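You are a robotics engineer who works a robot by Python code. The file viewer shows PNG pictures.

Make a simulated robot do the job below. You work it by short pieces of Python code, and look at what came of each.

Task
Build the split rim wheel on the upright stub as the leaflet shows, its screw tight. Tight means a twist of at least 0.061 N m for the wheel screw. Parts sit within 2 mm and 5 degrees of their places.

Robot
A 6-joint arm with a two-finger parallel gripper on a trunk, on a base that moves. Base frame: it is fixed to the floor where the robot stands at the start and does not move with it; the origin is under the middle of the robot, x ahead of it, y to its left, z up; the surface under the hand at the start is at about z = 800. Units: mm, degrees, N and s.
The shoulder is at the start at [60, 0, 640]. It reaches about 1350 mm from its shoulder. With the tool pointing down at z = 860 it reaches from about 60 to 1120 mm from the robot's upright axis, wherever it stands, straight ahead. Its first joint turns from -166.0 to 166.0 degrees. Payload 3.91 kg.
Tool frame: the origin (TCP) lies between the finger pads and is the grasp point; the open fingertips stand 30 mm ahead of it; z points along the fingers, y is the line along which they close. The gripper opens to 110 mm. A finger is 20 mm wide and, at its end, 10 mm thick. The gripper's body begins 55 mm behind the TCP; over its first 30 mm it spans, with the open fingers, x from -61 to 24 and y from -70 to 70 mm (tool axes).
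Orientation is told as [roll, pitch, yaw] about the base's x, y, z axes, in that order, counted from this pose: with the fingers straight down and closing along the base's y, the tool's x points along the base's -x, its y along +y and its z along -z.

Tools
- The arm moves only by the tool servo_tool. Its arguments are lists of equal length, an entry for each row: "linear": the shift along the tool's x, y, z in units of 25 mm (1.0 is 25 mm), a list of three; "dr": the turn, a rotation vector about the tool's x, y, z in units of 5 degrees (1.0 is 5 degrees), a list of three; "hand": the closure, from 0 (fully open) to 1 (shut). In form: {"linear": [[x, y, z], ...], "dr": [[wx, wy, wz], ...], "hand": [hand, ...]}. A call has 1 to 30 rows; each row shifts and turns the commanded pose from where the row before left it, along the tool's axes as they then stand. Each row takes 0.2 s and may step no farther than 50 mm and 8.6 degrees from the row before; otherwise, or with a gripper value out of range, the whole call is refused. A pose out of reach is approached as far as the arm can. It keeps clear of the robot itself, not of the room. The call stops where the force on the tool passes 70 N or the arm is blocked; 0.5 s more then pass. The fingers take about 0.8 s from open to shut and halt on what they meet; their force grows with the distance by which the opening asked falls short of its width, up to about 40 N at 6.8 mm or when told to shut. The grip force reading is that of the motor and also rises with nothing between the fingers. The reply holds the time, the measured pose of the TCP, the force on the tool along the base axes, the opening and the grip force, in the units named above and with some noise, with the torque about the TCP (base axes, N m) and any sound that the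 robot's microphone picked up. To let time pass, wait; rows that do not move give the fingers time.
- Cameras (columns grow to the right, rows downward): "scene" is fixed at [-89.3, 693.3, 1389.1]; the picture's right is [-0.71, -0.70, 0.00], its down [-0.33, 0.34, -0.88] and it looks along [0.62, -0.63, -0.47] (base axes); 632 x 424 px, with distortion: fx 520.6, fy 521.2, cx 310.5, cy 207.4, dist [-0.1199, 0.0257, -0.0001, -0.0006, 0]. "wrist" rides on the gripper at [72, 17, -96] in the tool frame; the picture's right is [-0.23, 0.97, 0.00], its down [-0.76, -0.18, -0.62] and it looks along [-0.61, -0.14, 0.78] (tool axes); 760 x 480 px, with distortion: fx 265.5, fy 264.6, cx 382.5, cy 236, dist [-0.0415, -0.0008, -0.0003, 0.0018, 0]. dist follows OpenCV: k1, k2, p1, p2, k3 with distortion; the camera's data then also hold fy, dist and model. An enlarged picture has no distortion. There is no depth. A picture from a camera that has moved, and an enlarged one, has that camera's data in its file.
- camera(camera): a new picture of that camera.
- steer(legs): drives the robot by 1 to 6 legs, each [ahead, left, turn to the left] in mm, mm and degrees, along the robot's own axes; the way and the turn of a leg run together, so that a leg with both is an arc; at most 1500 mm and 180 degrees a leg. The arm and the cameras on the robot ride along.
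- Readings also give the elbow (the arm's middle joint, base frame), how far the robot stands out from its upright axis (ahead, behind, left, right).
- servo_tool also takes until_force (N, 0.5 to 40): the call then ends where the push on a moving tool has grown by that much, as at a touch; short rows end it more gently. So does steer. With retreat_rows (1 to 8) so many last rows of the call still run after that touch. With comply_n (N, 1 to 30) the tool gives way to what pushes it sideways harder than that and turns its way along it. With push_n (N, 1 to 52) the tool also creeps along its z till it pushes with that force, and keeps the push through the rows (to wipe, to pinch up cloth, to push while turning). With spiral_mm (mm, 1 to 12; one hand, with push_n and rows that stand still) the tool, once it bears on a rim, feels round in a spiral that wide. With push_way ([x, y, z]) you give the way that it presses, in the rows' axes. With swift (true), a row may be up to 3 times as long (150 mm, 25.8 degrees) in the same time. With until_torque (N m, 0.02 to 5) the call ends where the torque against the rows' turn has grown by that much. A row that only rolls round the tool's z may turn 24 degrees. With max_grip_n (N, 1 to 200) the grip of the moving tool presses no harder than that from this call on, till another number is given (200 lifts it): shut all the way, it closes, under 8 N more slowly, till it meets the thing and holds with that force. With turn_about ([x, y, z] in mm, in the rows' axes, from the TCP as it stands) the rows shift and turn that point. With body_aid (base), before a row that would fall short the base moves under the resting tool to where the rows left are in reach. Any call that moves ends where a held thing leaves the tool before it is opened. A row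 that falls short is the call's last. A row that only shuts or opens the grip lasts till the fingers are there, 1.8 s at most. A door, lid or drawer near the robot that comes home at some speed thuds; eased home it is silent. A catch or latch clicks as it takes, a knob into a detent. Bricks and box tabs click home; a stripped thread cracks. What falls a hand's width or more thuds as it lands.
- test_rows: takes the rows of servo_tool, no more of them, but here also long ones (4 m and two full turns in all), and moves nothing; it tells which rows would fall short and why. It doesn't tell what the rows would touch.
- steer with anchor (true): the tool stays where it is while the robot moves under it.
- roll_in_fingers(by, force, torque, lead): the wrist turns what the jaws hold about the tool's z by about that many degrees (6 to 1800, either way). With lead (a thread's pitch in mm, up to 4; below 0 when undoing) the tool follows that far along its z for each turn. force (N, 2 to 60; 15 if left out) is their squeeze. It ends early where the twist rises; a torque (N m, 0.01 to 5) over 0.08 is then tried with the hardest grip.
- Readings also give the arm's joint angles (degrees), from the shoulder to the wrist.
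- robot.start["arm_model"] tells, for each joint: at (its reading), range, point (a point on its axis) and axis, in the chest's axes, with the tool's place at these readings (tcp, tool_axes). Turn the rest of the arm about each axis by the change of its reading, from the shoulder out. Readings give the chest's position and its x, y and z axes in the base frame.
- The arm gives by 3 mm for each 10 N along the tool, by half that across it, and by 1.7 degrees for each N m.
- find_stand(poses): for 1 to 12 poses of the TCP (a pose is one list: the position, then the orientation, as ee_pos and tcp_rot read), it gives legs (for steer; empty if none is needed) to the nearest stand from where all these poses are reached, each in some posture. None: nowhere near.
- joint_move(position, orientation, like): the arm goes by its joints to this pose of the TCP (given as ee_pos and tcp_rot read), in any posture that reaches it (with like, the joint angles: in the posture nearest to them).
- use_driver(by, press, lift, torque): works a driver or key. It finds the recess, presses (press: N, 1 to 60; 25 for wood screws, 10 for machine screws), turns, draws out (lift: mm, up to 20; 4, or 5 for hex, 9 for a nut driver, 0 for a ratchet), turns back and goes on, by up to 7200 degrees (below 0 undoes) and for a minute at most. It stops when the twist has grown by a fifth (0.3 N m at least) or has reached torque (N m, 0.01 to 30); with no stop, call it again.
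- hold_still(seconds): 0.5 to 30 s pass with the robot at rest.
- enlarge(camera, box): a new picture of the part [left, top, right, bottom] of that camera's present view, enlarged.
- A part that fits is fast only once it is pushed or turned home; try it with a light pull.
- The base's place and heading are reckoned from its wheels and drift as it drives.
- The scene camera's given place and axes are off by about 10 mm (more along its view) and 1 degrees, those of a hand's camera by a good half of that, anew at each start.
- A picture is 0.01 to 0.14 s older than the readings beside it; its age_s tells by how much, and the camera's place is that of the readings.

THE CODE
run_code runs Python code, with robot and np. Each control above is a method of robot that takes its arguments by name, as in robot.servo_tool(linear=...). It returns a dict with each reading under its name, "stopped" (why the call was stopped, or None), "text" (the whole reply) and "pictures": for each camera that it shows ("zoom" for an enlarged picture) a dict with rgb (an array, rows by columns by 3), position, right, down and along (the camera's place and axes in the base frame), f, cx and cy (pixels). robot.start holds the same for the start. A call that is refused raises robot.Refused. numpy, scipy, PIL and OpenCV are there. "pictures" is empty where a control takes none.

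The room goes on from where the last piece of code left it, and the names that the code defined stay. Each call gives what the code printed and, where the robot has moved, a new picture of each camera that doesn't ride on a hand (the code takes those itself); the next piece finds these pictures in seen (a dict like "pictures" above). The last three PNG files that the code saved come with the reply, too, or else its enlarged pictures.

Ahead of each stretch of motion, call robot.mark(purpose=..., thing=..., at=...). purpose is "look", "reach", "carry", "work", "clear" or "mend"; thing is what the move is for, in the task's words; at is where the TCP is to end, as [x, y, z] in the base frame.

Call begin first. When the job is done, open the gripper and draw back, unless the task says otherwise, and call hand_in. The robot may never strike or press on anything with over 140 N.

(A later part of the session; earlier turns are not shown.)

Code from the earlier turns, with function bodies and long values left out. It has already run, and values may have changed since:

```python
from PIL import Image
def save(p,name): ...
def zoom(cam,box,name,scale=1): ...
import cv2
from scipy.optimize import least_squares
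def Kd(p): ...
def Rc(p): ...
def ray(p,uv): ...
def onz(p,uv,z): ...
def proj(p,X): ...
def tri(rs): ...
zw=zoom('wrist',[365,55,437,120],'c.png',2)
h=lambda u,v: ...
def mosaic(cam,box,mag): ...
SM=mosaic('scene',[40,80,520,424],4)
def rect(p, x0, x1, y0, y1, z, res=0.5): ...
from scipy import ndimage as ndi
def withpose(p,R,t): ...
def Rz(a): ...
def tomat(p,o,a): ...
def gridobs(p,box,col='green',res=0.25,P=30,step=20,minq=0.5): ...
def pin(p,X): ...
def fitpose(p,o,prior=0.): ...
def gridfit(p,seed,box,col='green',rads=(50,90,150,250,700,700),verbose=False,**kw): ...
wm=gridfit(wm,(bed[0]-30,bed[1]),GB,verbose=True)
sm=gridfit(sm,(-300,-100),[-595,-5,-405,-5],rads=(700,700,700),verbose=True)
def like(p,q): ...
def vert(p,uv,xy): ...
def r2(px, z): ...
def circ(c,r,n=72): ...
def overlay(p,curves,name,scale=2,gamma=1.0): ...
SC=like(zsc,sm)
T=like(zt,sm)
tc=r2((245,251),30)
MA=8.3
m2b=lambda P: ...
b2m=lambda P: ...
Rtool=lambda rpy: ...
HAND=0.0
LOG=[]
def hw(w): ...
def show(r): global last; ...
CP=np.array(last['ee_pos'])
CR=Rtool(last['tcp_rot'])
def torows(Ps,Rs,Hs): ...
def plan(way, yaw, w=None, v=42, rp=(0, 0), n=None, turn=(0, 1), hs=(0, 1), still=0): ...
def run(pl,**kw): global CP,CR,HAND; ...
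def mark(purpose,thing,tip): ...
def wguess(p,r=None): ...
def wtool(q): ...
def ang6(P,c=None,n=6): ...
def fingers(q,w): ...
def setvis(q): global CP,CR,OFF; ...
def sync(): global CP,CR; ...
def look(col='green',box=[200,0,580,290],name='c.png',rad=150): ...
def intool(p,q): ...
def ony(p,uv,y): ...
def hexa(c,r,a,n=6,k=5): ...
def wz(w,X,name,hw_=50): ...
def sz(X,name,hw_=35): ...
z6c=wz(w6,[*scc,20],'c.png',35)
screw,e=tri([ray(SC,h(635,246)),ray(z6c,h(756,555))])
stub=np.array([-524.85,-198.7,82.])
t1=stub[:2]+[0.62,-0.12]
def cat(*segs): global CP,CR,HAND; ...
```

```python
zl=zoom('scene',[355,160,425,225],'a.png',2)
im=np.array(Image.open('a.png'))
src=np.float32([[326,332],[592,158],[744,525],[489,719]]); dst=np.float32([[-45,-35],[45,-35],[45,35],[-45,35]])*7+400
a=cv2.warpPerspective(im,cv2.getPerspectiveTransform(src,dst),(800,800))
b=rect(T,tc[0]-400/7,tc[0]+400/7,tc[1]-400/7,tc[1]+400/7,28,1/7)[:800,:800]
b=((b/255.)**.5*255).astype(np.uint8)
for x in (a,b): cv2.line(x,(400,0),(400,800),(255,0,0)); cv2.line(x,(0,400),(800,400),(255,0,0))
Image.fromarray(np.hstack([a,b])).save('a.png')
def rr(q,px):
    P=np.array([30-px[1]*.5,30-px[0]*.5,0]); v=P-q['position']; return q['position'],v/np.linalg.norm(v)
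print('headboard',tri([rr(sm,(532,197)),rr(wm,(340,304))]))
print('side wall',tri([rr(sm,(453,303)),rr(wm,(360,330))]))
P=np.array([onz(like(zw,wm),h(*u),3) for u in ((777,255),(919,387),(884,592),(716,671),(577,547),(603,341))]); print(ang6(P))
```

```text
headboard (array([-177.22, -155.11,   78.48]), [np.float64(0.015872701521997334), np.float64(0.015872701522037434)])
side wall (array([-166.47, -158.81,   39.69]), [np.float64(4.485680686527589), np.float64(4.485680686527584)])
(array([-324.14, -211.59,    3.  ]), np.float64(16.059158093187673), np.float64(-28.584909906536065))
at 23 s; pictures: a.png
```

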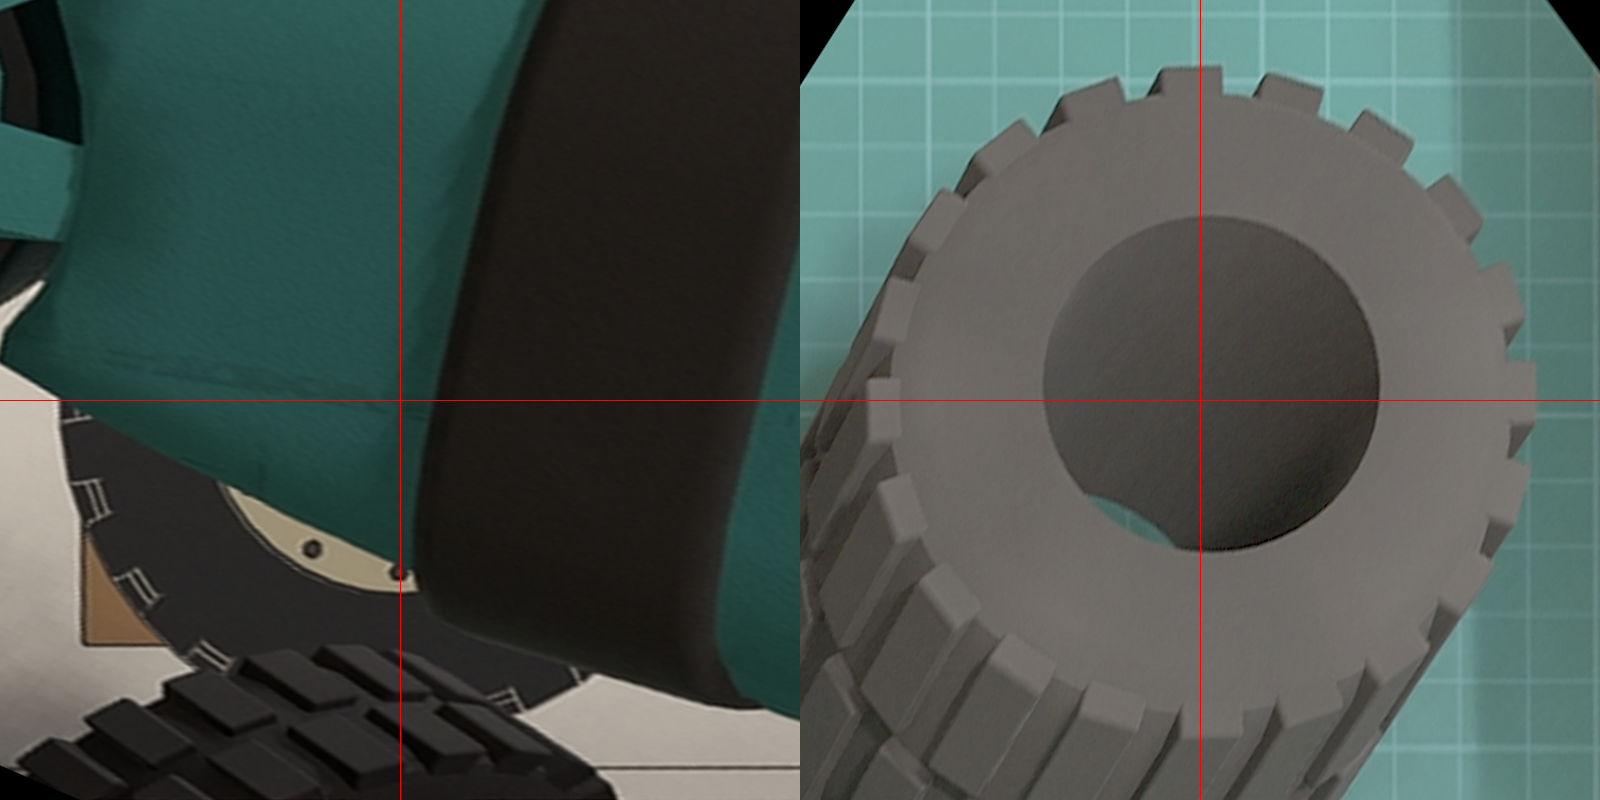

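```python
s2=np.float32([((np.array(h(*u))-[zl['cx'],zl['cy']])/zl['f']*SM['f']+[SM['cx'],SM['cy']]) for u in src])
a=cv2.warpPerspective(SM['rgb'],cv2.getPerspectiveTransform(s2,dst),(800,800),flags=cv2.INTER_CUBIC)
cv2.line(a,(400,0),(400,800),(255,0,0)); cv2.line(a,(0,400),(800,400),(255,0,0))
Image.fromarray(a).save('a.png')
```

```text
at 23 s; pictures: a.png
```

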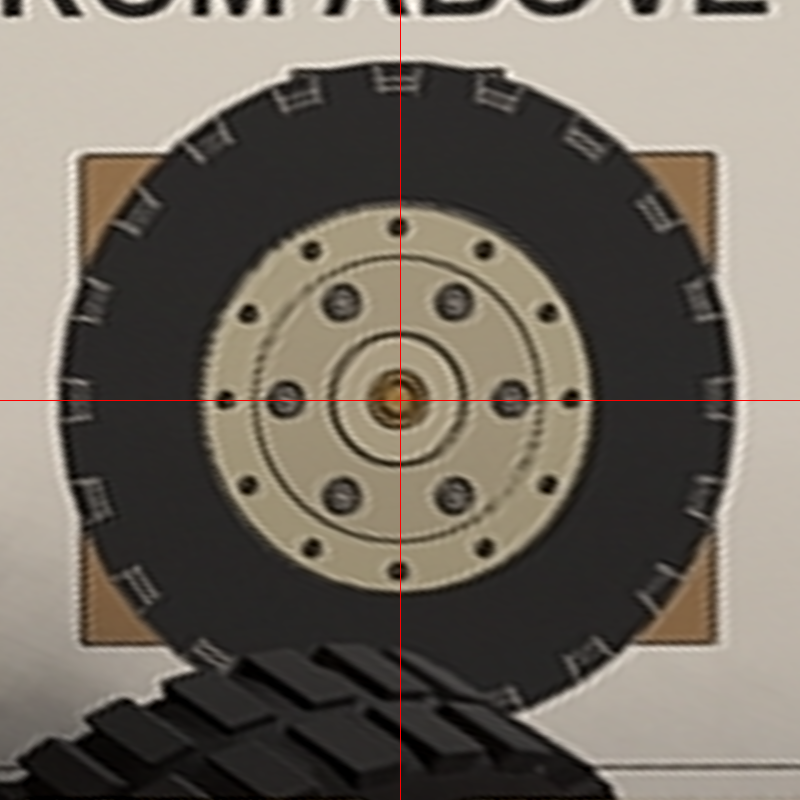

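```python
mark('clear','inner rim half',(*t1,46))
run(plan([(*t1,46.3)],14.2,w=68,n=2,hs=(0,.01)))
mark('reach','tyre',(tc[0],tc[1],4))
pl=plan([(*t1,125),(-330,-140,115),(tc[0]-12,tc[1],120),(tc[0],tc[1],42)],6,w=110,v=45,hs=(0.15,.7))
print(np.array([b2m(p)-[0,0,30] for p in pl[0]]))
run(pl)
w10=look('green',box=[160,0,620,290])
_=sz([*stub[:2],55],'b.png',35)
```

```text
t 23.7 tip(mat) [-524.2  -197.61   42.21] rot [ 0.   0.1 14.1] F [0.2, -0.2, -0.1] T [0.0, 0.02, 0.0] w 68.1 0.0 stop None
    joints allow a turn about the tool's z of: [160.0, -180.0]
[[-524.   -198.75   53.75]
 [-519.95 -197.52   75.66]
 [-498.81 -191.12  104.92]
 [-458.64 -178.96  119.12]
 [-415.87 -165.98  119.45]
 [-373.24 -152.47  117.79]
 [-330.82 -138.22  116.87]
 [-288.65 -123.23  116.7 ]
 [-246.76 -107.48  117.3 ]
 [-205.13  -91.43  115.2 ]
 [-166.32  -77.31   99.  ]
 [-143.92  -70.3    70.53]
 [-137.05  -68.9    49.34]
 [-135.7   -68.82   42.  ]]
t 27.8 tip(mat) [-133.36  -67.77   36.41] rot [-0.3  0.1  6.1] F [-0.3, 0.9, -0.3] T [-0.01, 0.0, 0.01] w 108.4 0.0 stop None
    joints allow a turn about the tool's z of: [150.0, -180.0]
grid 90 0.056
seen tip [-134.64  -67.49   37.89] rot [-0.31  0.27  6.13] off [-1.16  0.45  1.48]
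at 28 s; pictures: scene, c.png, b.png
```

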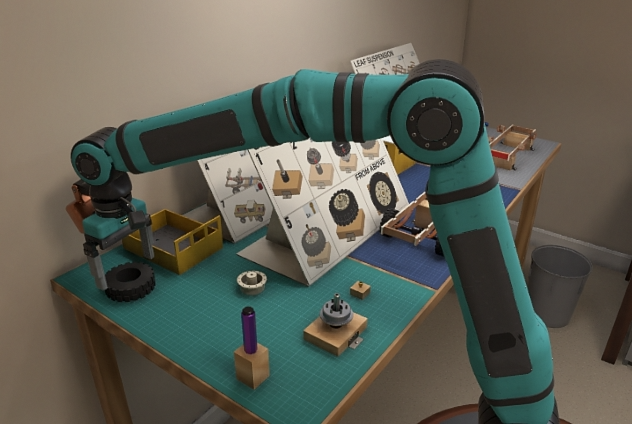

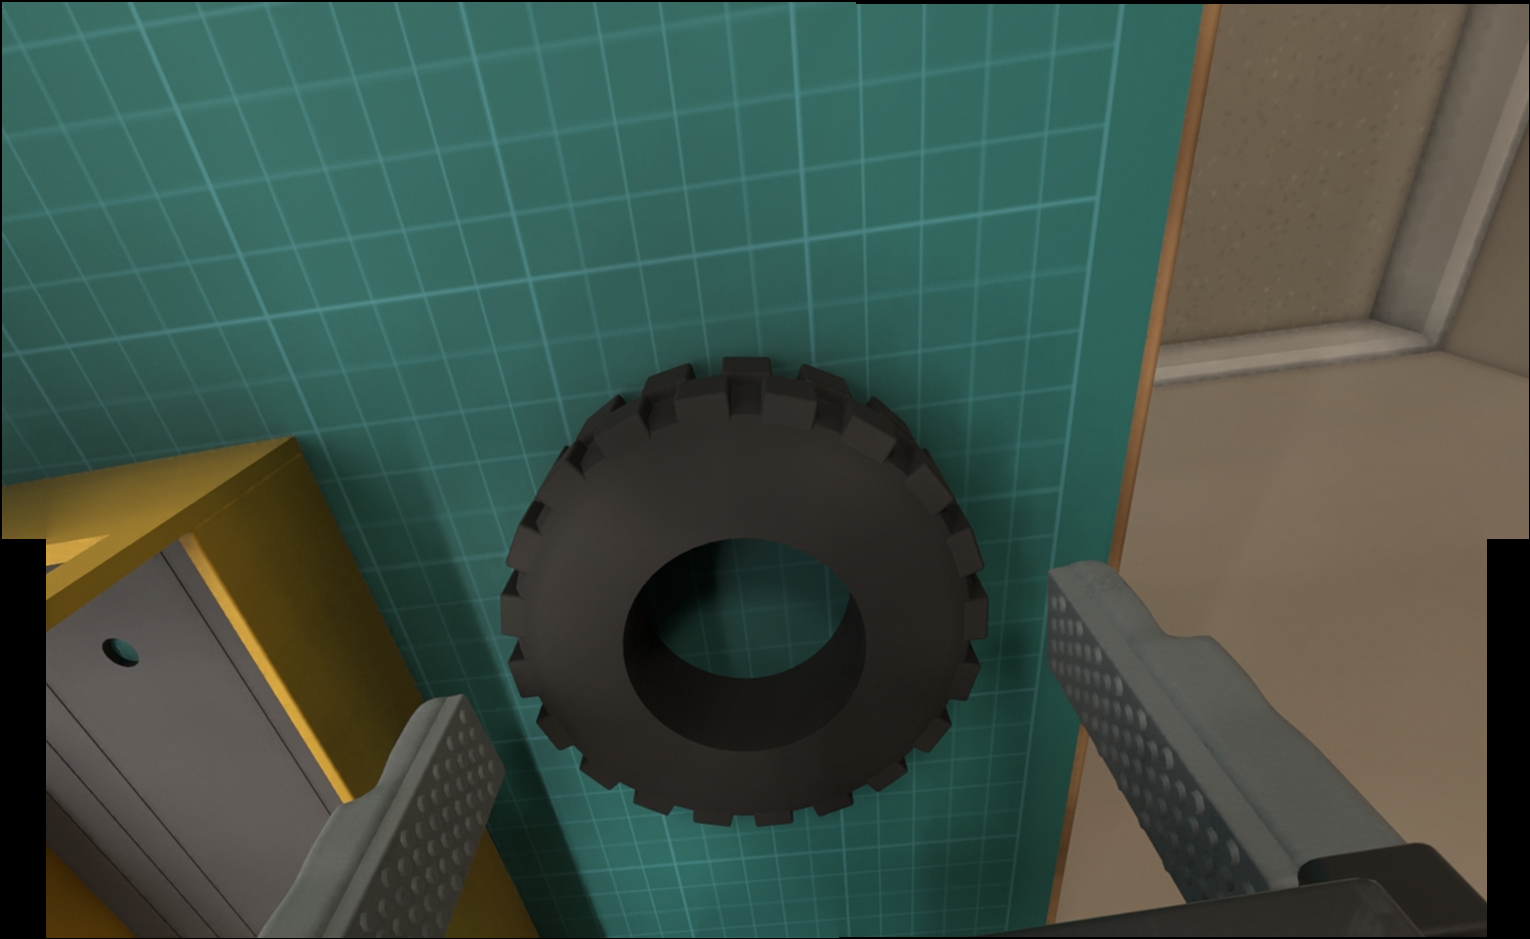

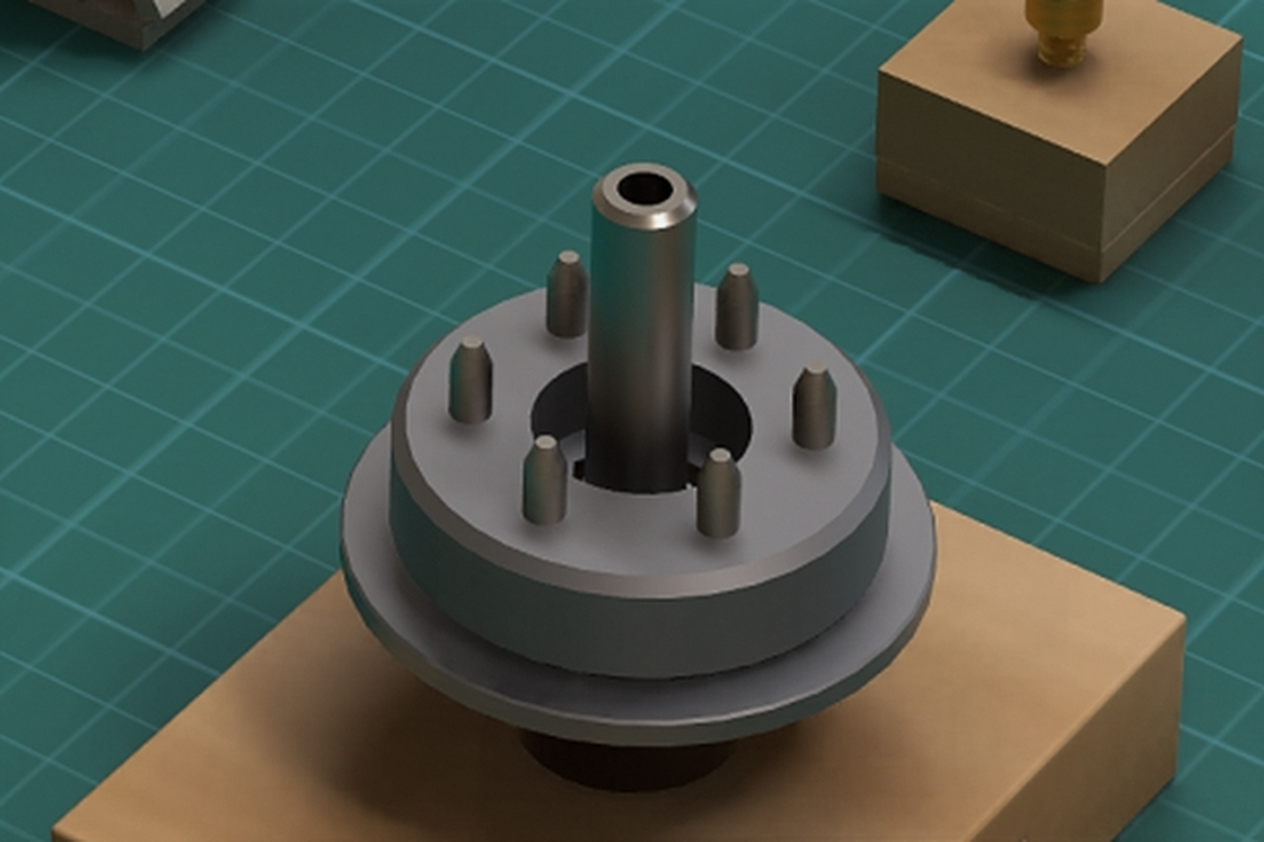

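```python
zr=_
P=np.array([onz(zr,h(*u),63.1) for u in ((568,257),(739,270),(816,369),(721,455),(546,442),(471,343))]); print('pins',ang6(P))
def fitcirc(p,c,r,sign,span=2.0,arc=(0,360),it=2):
    g=ndi.gaussian_filter(np.log(np.asarray(p['rgb'],float).sum(2)+15),1.0); c=np.array(c,float)
    for _ in range(it):
        a=np.radians(np.linspace(*arc,120)); d=np.arange(-span,span,0.03); pts=[]
        for t in a:
            X=c+np.outer(r+d,[np.cos(t),np.sin(t),0]); uv=proj(p,X); pr=ndi.map_coordinates(g,[uv[:,1],uv[:,0]],order=1,mode='nearest')
            gr=ndi.gaussian_filter1d(pr,4,order=1); gr=np.abs(gr) if sign==0 else gr*sign; pts.append(X[gr.argmax()])
        pts=np.array(pts); s=least_squares(lambda x:np.linalg.norm(pts[:,:2]-x[:2],axis=1)-x[2],[c[0],c[1],r],loss='cauchy',f_scale=0.1)
        c[:2]=s.x[:2]; r=s.x[2]; span=min(span,0.8)
    return c,round(r,2),round(float(np.median(np.abs(s.fun))),3)
res=fitcirc(w10,tc,24,1); print(res); tc=res[0]
run(cat(dict(way=[(tc[0],tc[1],30),(tc[0],tc[1],5)],yaw=6,v=12)))
```

```text
pins (array([-525.4 , -198.63,   63.1 ]), np.float64(15.976168700197604), np.float64(29.753326686813995))
(array([-135.65,  -68.8 ,   30.  ]), np.float64(23.98), 0.02)
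t 29.6 tip(mat) [-136.43  -69.44    6.41] rot [0.3 0.1 6. ] F [-0.6, -0.1, -0.2] T [0.0, 0.02, 0.02] w 108.4 0.1 stop None
    joints allow a turn about the tool's z of: [150.0, -180.0]
at 30 s; pictures: scene
```

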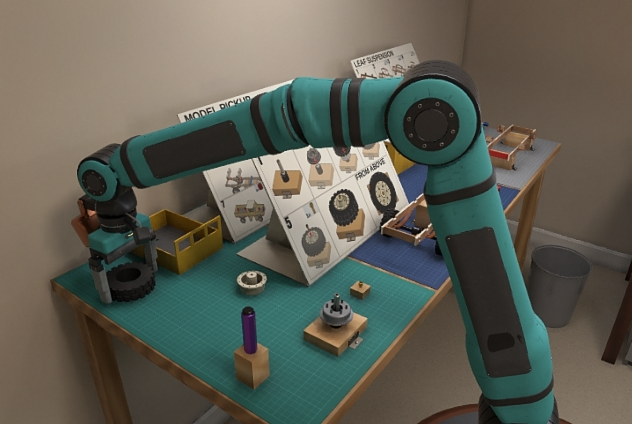

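```python
def grip(hv,**kw):
    global HAND
    HAND=hv; return show(robot.servo_tool(linear=[[0,0,0]],dr=[[0,0,0]],hand=[hv],**kw))
grip(1.0,max_grip_n=30)
w11=look('green',box=[160,0,620,290])
res=fitcirc(w11,tc,24,0,span=3); print(res)
tip11,e11=wtool(w11); tyre_in=Rtool(e11).T@(res[0]-tip11); print(tyre_in)
overlay(w11,[circ(res[0],24),circ(res[0]-[0,0,30],24)],'c.png',1,.7)
```

```text
t 30.9 tip(mat) [-136.11  -69.29    6.31] rot [0.2 0.1 6. ] F [-0.5, 0.2, 1.5] T [-0.09, 0.12, -0.02] w 94.4 27.9 stop None
    mean force: [-0.12, -0.4, 0.63]
    joints allow a turn about the tool's z of: [150.0, -180.0]
grid 52 0.059
seen tip [-137.02  -68.48    7.25] rot [0.3  0.01 6.11] off [-0.88  0.65  0.94]
(array([-135.64,  -68.25,   30.  ]), np.float64(24.09), 0.024)
[ -1.39   0.2  -22.75]
at 31 s; pictures: scene, c.png
```

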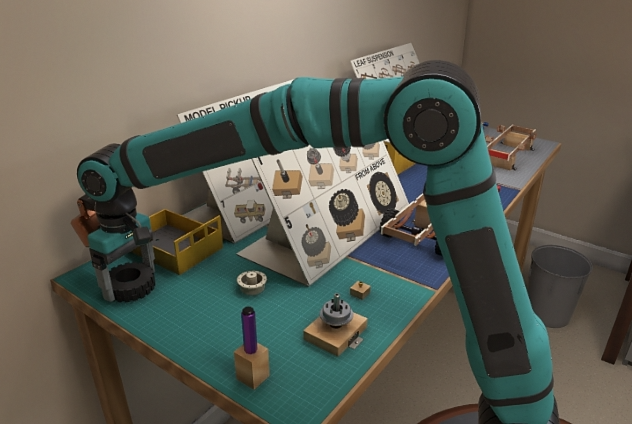

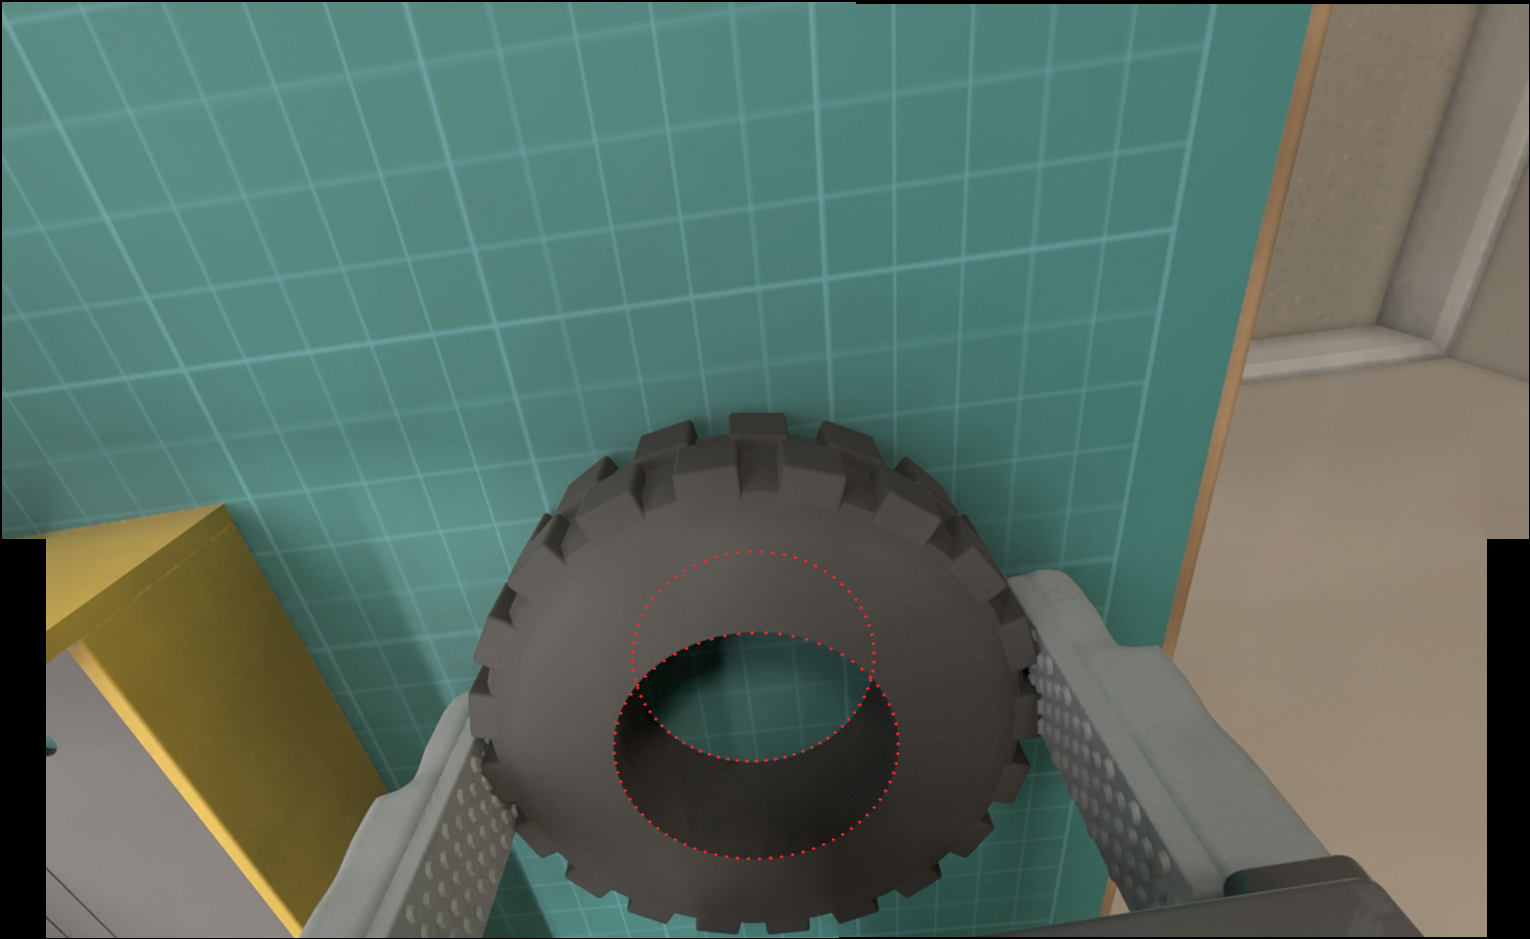

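```python
rimc=np.array([-525.2,-198.7]); t2=rimc-(Rtool([0.2,0,13.6])@tyre_in)[:2]; print(t2)
mark('carry','tyre',(*t2,49.8))
pl=plan([(tc[0]-2,tc[1],110),(-330,-150,120),(t2[0]+8,t2[1],122),(*t2,108),(*t2,74)],13.6,v=45,rp=(0.2,0))
print(np.array([b2m(p)-[0,0,30] for p in pl[0]]))
pl=cat(dict(way=[(tc[0]-2,tc[1],110),(-330,-150,120),(*t2,122),(*t2,100)],yaw=13.6,v=45,rp=(0.2,0)),dict(way=[(*t2,73)],yaw=13.6,n=3,rp=(0.2,0)))
print(np.array([b2m(p)-[0,0,30] for p in pl[0]])[-7:])
run(pl)
OFF=Rz(MA)@np.array([0,-1.2,0.3])
w12=look('green',box=[160,0,620,290])
tip,e=wtool(w12); c=tip+Rtool(e)@tyre_in; res=fitcirc(w12,c,24,0,span=1.5); print(c,res)
overlay(w12,[circ(c,24),circ(c+Rtool(e)@[0,0,30],24),circ([*rimc,54],23.4)],'c.png',1,.7)
_=sz([*stub[:2],65],'b.png',50)
```

```text
[-526.52 -199.14]
[[-137.16  -68.7    14.41]
 [-139.32  -69.59   35.76]
 [-150.27  -74.17   69.37]
 [-177.97  -85.84   99.38]
 [-215.31 -101.58  112.98]
 [-254.85 -118.09  116.05]
 [-294.88 -133.63  117.78]
 [-335.37 -147.98  119.18]
 [-376.3  -161.07  120.23]
 [-417.64 -172.83  120.92]
 [-459.23 -183.64  121.07]
 [-500.86 -194.22  119.66]
 [-525.38 -199.14  102.62]
 [-526.47 -199.14   81.16]
 [-526.52 -199.14   74.  ]]
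[[-469.38 -184.85  120.18]
 [-504.67 -193.68  115.63]
 [-523.86 -198.48  106.62]
 [-526.52 -199.14  100.  ]
 [-526.52 -199.14   94.6 ]
 [-526.52 -199.14   78.4 ]
 [-526.52 -199.14   73.  ]]
t 35.5 tip(mat) [-526.18 -198.73   69.41] rot [ 0.3 -0.1 13.6] F [0.2, -0.7, -0.8] T [0.0, 0.02, -0.03] w 94.4 27.6 stop None
    joints allow a turn about the tool's z of: [160.0, -180.0]
grid 172 0.044
seen tip [-526.96 -200.82   70.54] rot [ 0.26  0.02 13.47] off [-0.74 -2.21  1.13]
[-525.62 -200.4    93.29] (array([-525.65, -200.41,   93.29]), np.float64(24.1), 0.025)
at 35 s; pictures: scene, c.png, b.png
```

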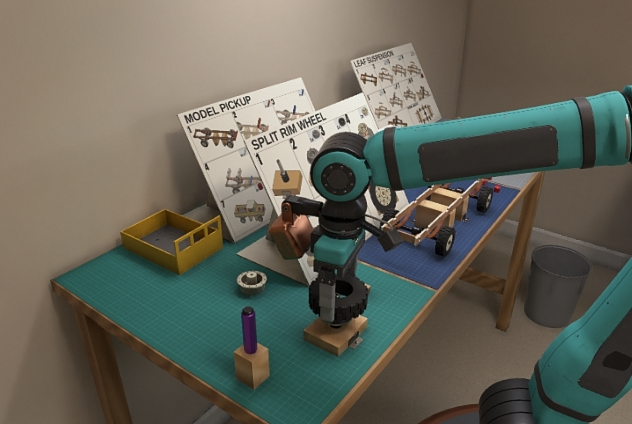

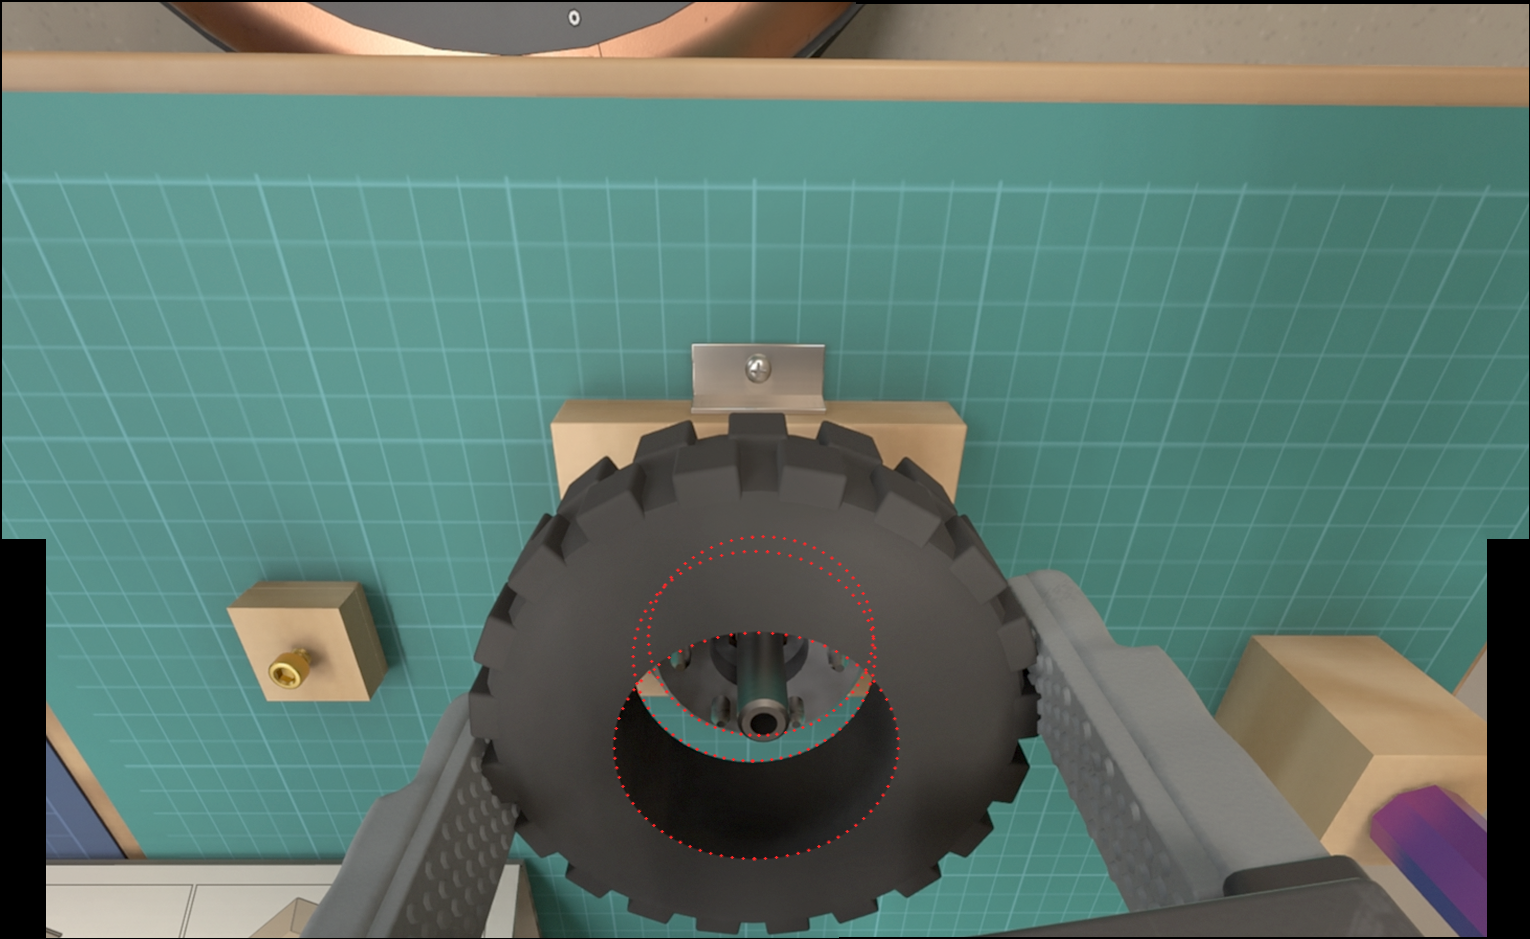

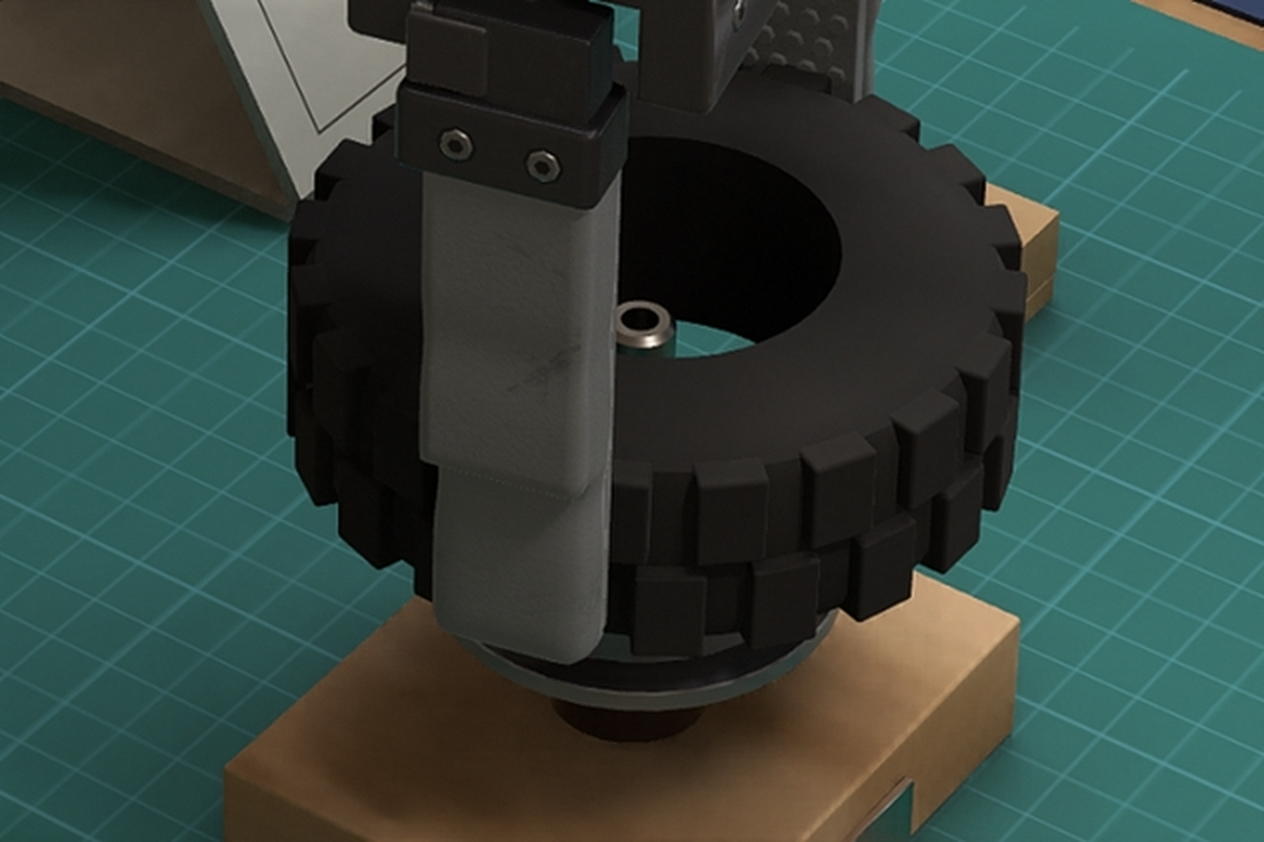

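```python
tt=tip[:2]+0.8*(t2-tip[:2])
run(plan([(*tt,67),(*tt,66),(*tt,46.5)],13.6,v=3,rp=(0.25,0)),until_force=6)
cmd_keep=(CP.copy(),CR.copy())
w13=look('green',box=[160,0,620,290])
tip,e=wtool(w13); c=tip+Rtool(e)@tyre_in; res=fitcirc(w13,c,24,0,span=1.5); print(c,res)
_=sz([*stub[:2],55],'b.png',50)
```

```text
t 37.7 tip(mat) [-527.07 -197.19   58.41] rot [ 0.  -0.2 13.6] F [1.4, 0.1, 0.0] T [0.01, -0.09, 0.0] w 94.4 27.5 stop stopped in row 9: the force on the tool changed by as much as was asked; the commanded pose now lies on the row's line, as far along as the tool got
    joints allow a turn about the tool's z of: [160.0, -180.0]
    stopped in row 9: the force on the tool changed by as much as was asked; the commanded pose now lies on the row's line, as far along as the tool got
grid 157 0.044
seen tip [-526.87 -198.19   59.31] rot [-0.03 -0.18 13.49] off [ 0.1  -1.01  0.9 ]
[-525.63 -197.68   82.06] (array([-525.6 , -197.73,   82.06]), np.float64(24.11), 0.039)
at 38 s; pictures: scene, c.png, b.png
```

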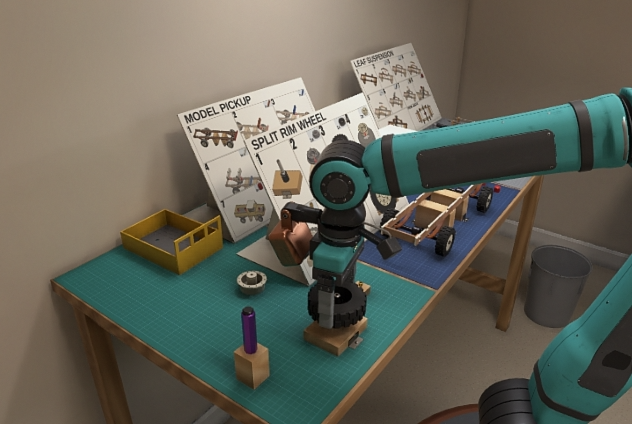

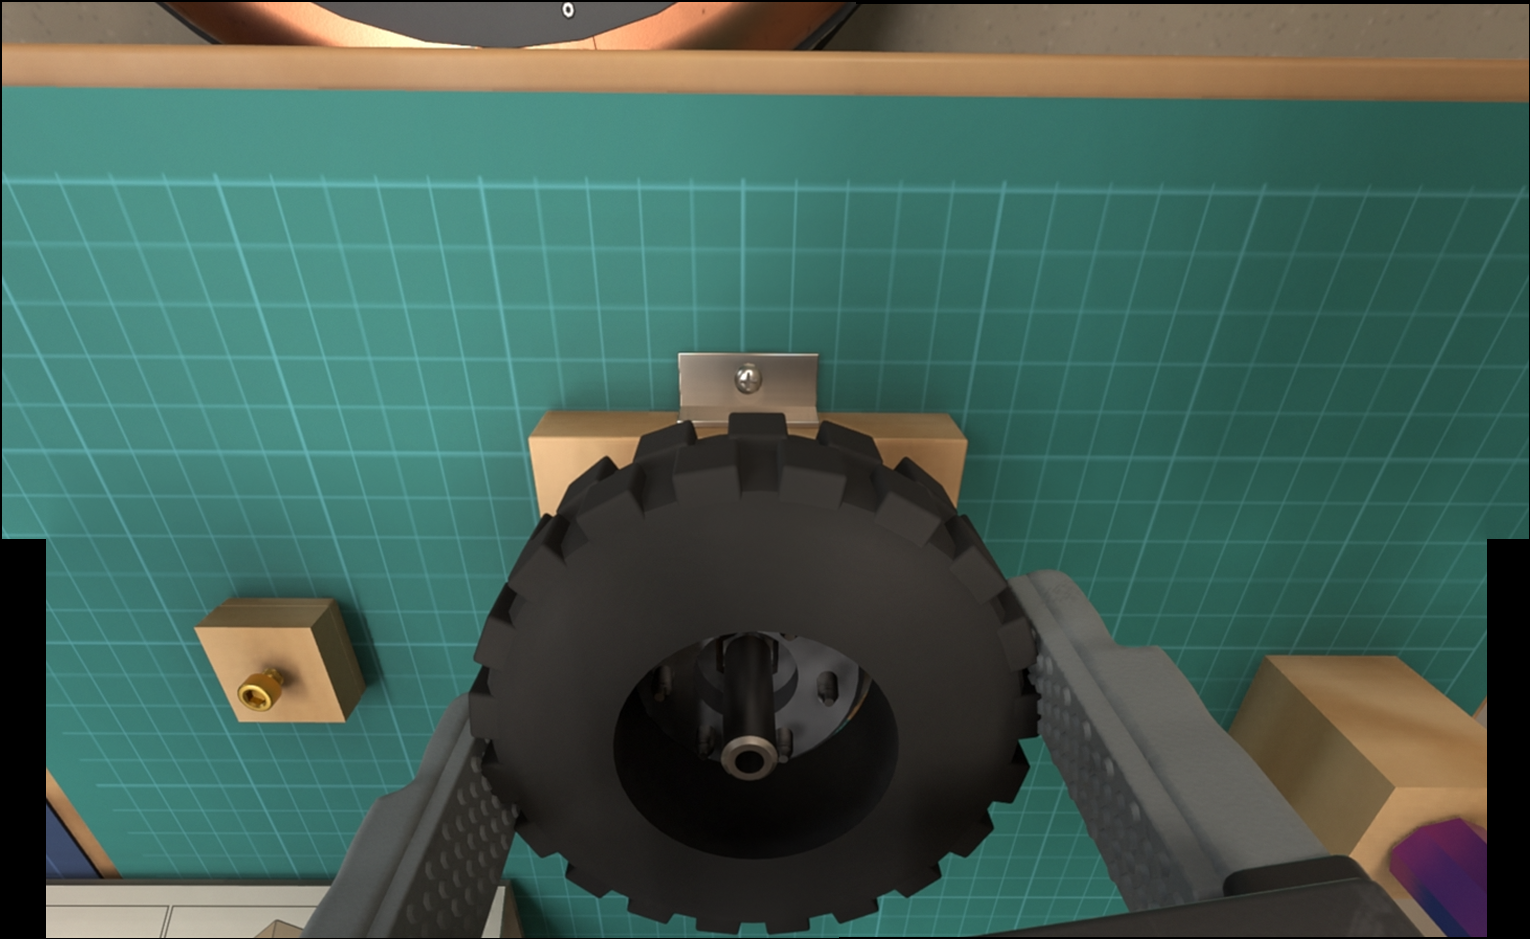

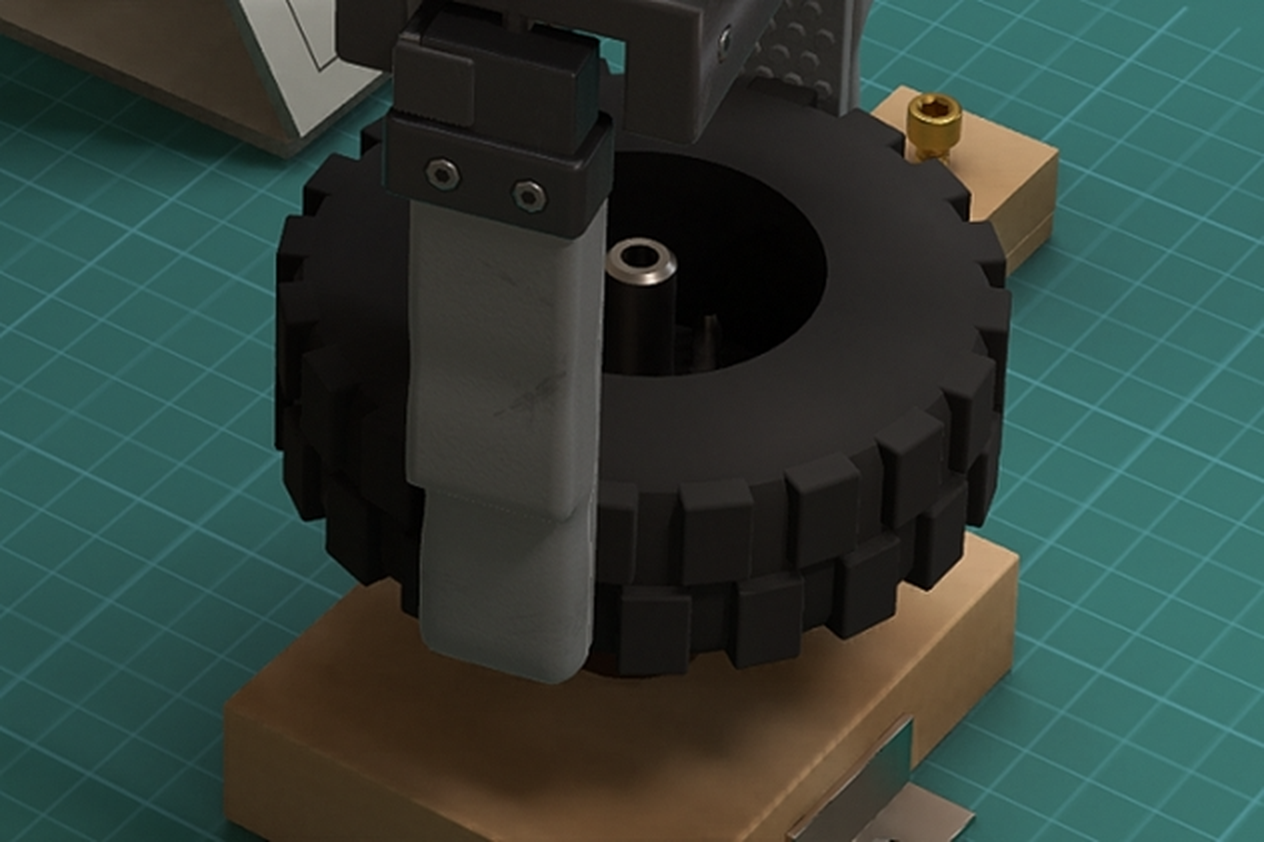

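```python
tt=tip[:2]+[0.5,-0.6]
run(plan([(*tt,58),(*tt,46.5)],13.55,v=2.5,rp=(0.1,-0.1)),until_force=7)
w14=look('green',box=[160,0,620,290])
tip,e=wtool(w14); c=tip+Rtool(e)@tyre_in; res=fitcirc(w14,c,24,0,span=1.5); print(c,res)
_=sz([*stub[:2],55],'b.png',50)
```

```text
t 39.2 tip(mat) [-526.51 -196.87   58.01] rot [-0.4 -0.1 13.4] F [0.4, -1.2, 1.1] T [-0.01, 0.01, 0.0] w 94.4 27.6 stop stopped in row 5: the force on the tool changed by as much as was asked; the commanded pose now lies on the row's line, as far along as the tool got
    joints allow a turn about the tool's z of: [160.0, -180.0]
    stopped in row 5: the force on the tool changed by as much as was asked; the commanded pose now lies on the row's line, as far along as the tool got
grid 156 0.041
seen tip [-526.43 -197.93   58.96] rot [-0.34 -0.04 13.41] off [ 0.02 -0.9   0.95]
[-525.17 -197.29   81.71] (array([-525.15, -197.38,   81.71]), np.float64(24.11), 0.051)
at 39 s; pictures: scene, c.png, b.png
```

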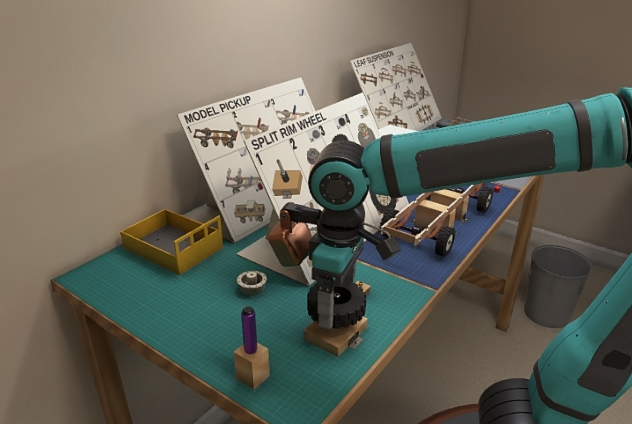

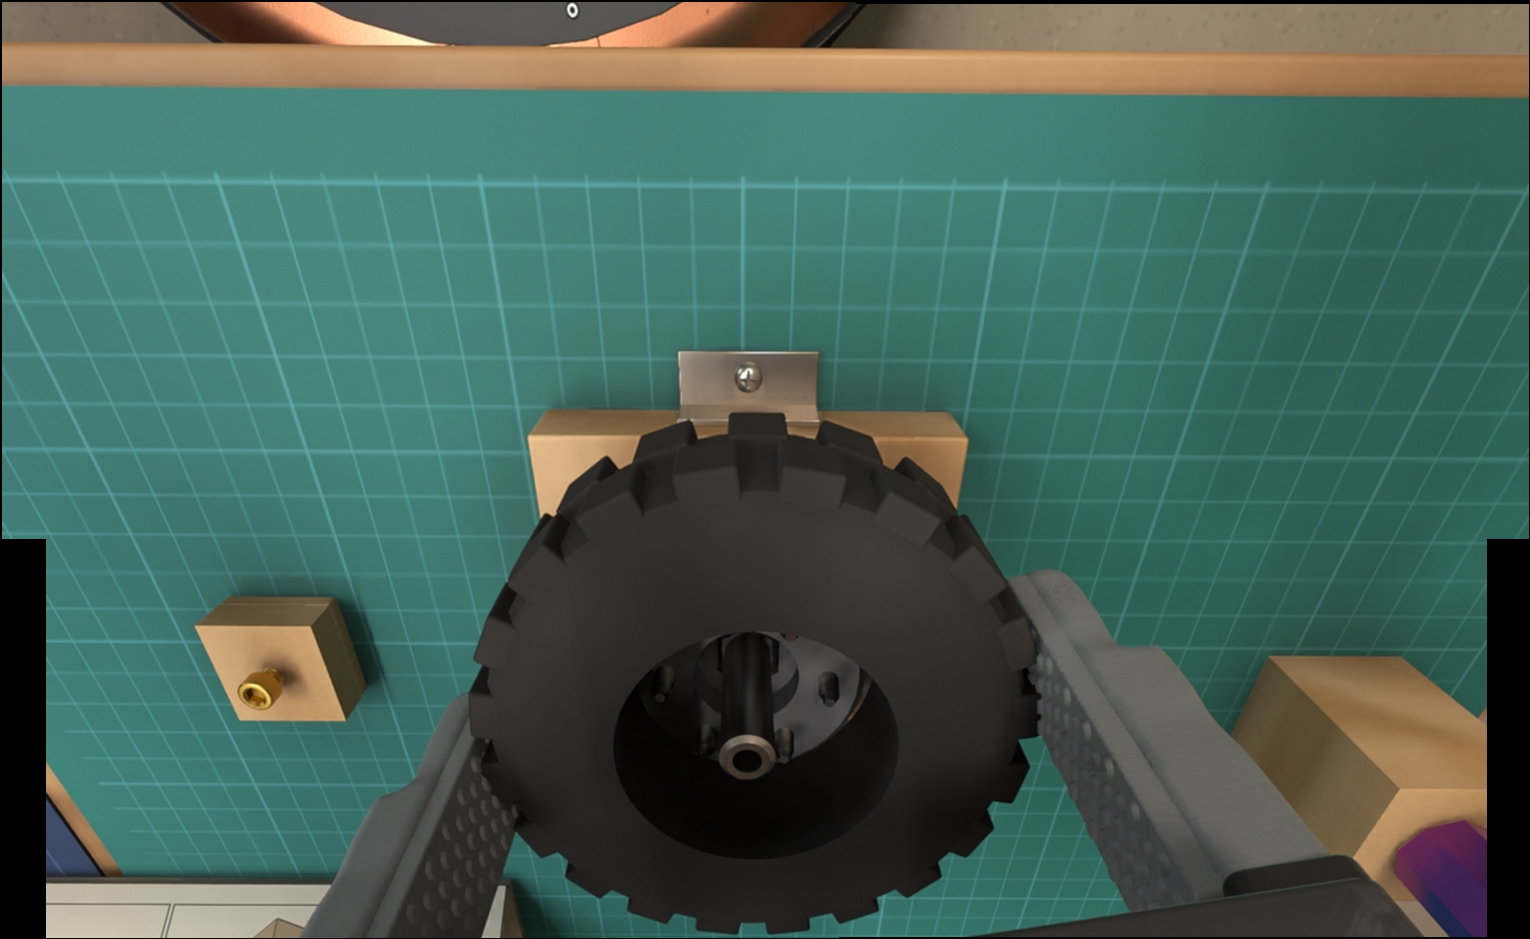

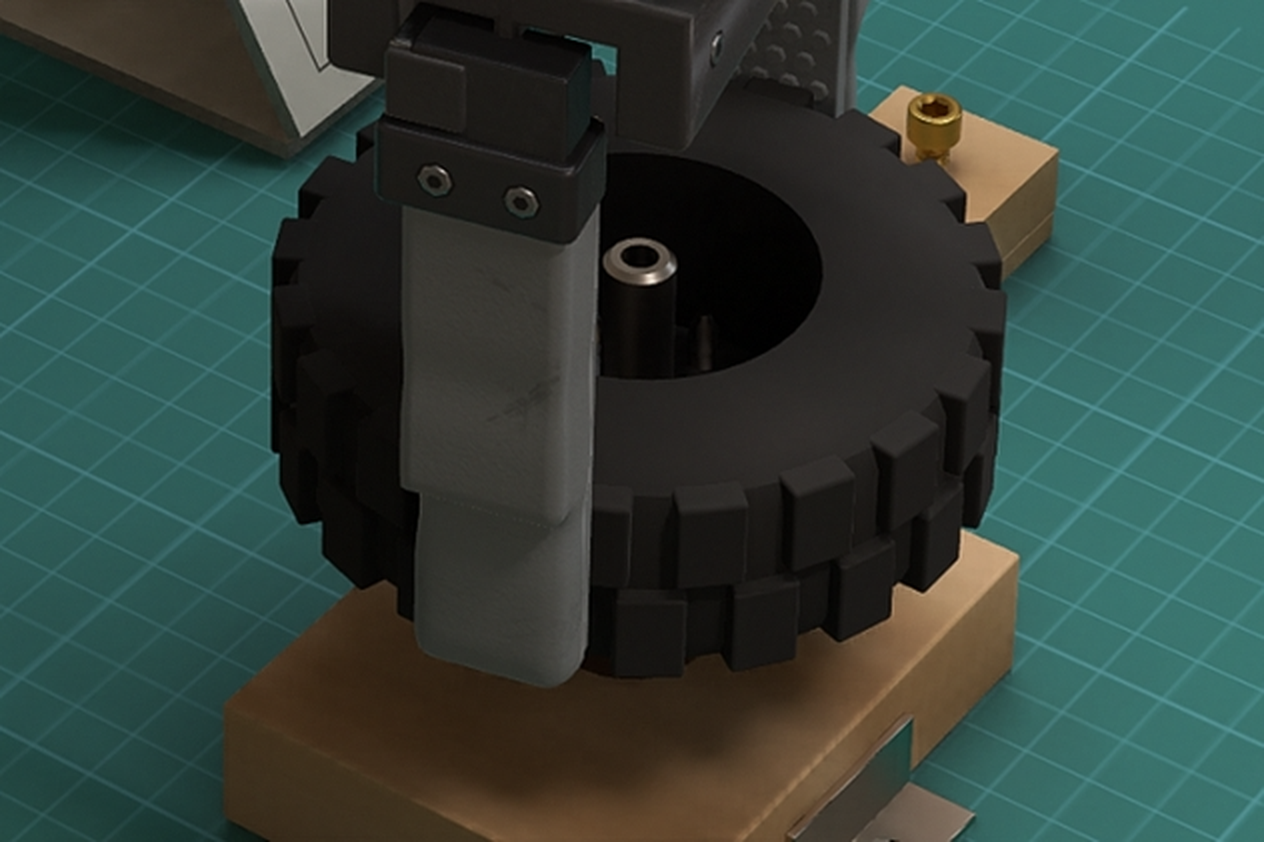

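```python
zz=wz(w14,[*stub[:2],62],'a.png',55)
pinc=lambda c,z,a:np.array([[c[0]+16*np.cos(np.radians(a+60*i)),c[1]+16*np.sin(np.radians(a+60*i)),z] for i in range(6)])
overlay(zz,[pinc(stub,63.1,30),circ([*stub[:2],55],10.5),circ([*stub[:2],54],23.4)],'a.png',2,.45)
for l in LOG[-3:]: print(l['joint angles'],l['chest position'],l['robot x, y, heading'])
```

```text
[-31.3, -24.8, 0.0, 129.2, 0.2, 75.4, 9.5] [61.5, 0.3, 640.4] [1.4, 1.6, 0.1]
[-32.0, -24.5, 0.0, 130.2, -0.1, 74.0, 10.2] [61.6, 0.3, 640.4] [1.4, 1.6, 0.1]
[-32.2, -24.3, 0.0, 130.1, -0.4, 74.1, 10.6] [61.5, 0.3, 640.4] [1.4, 1.6, 0.1]
at 39 s; pictures: a.png
```

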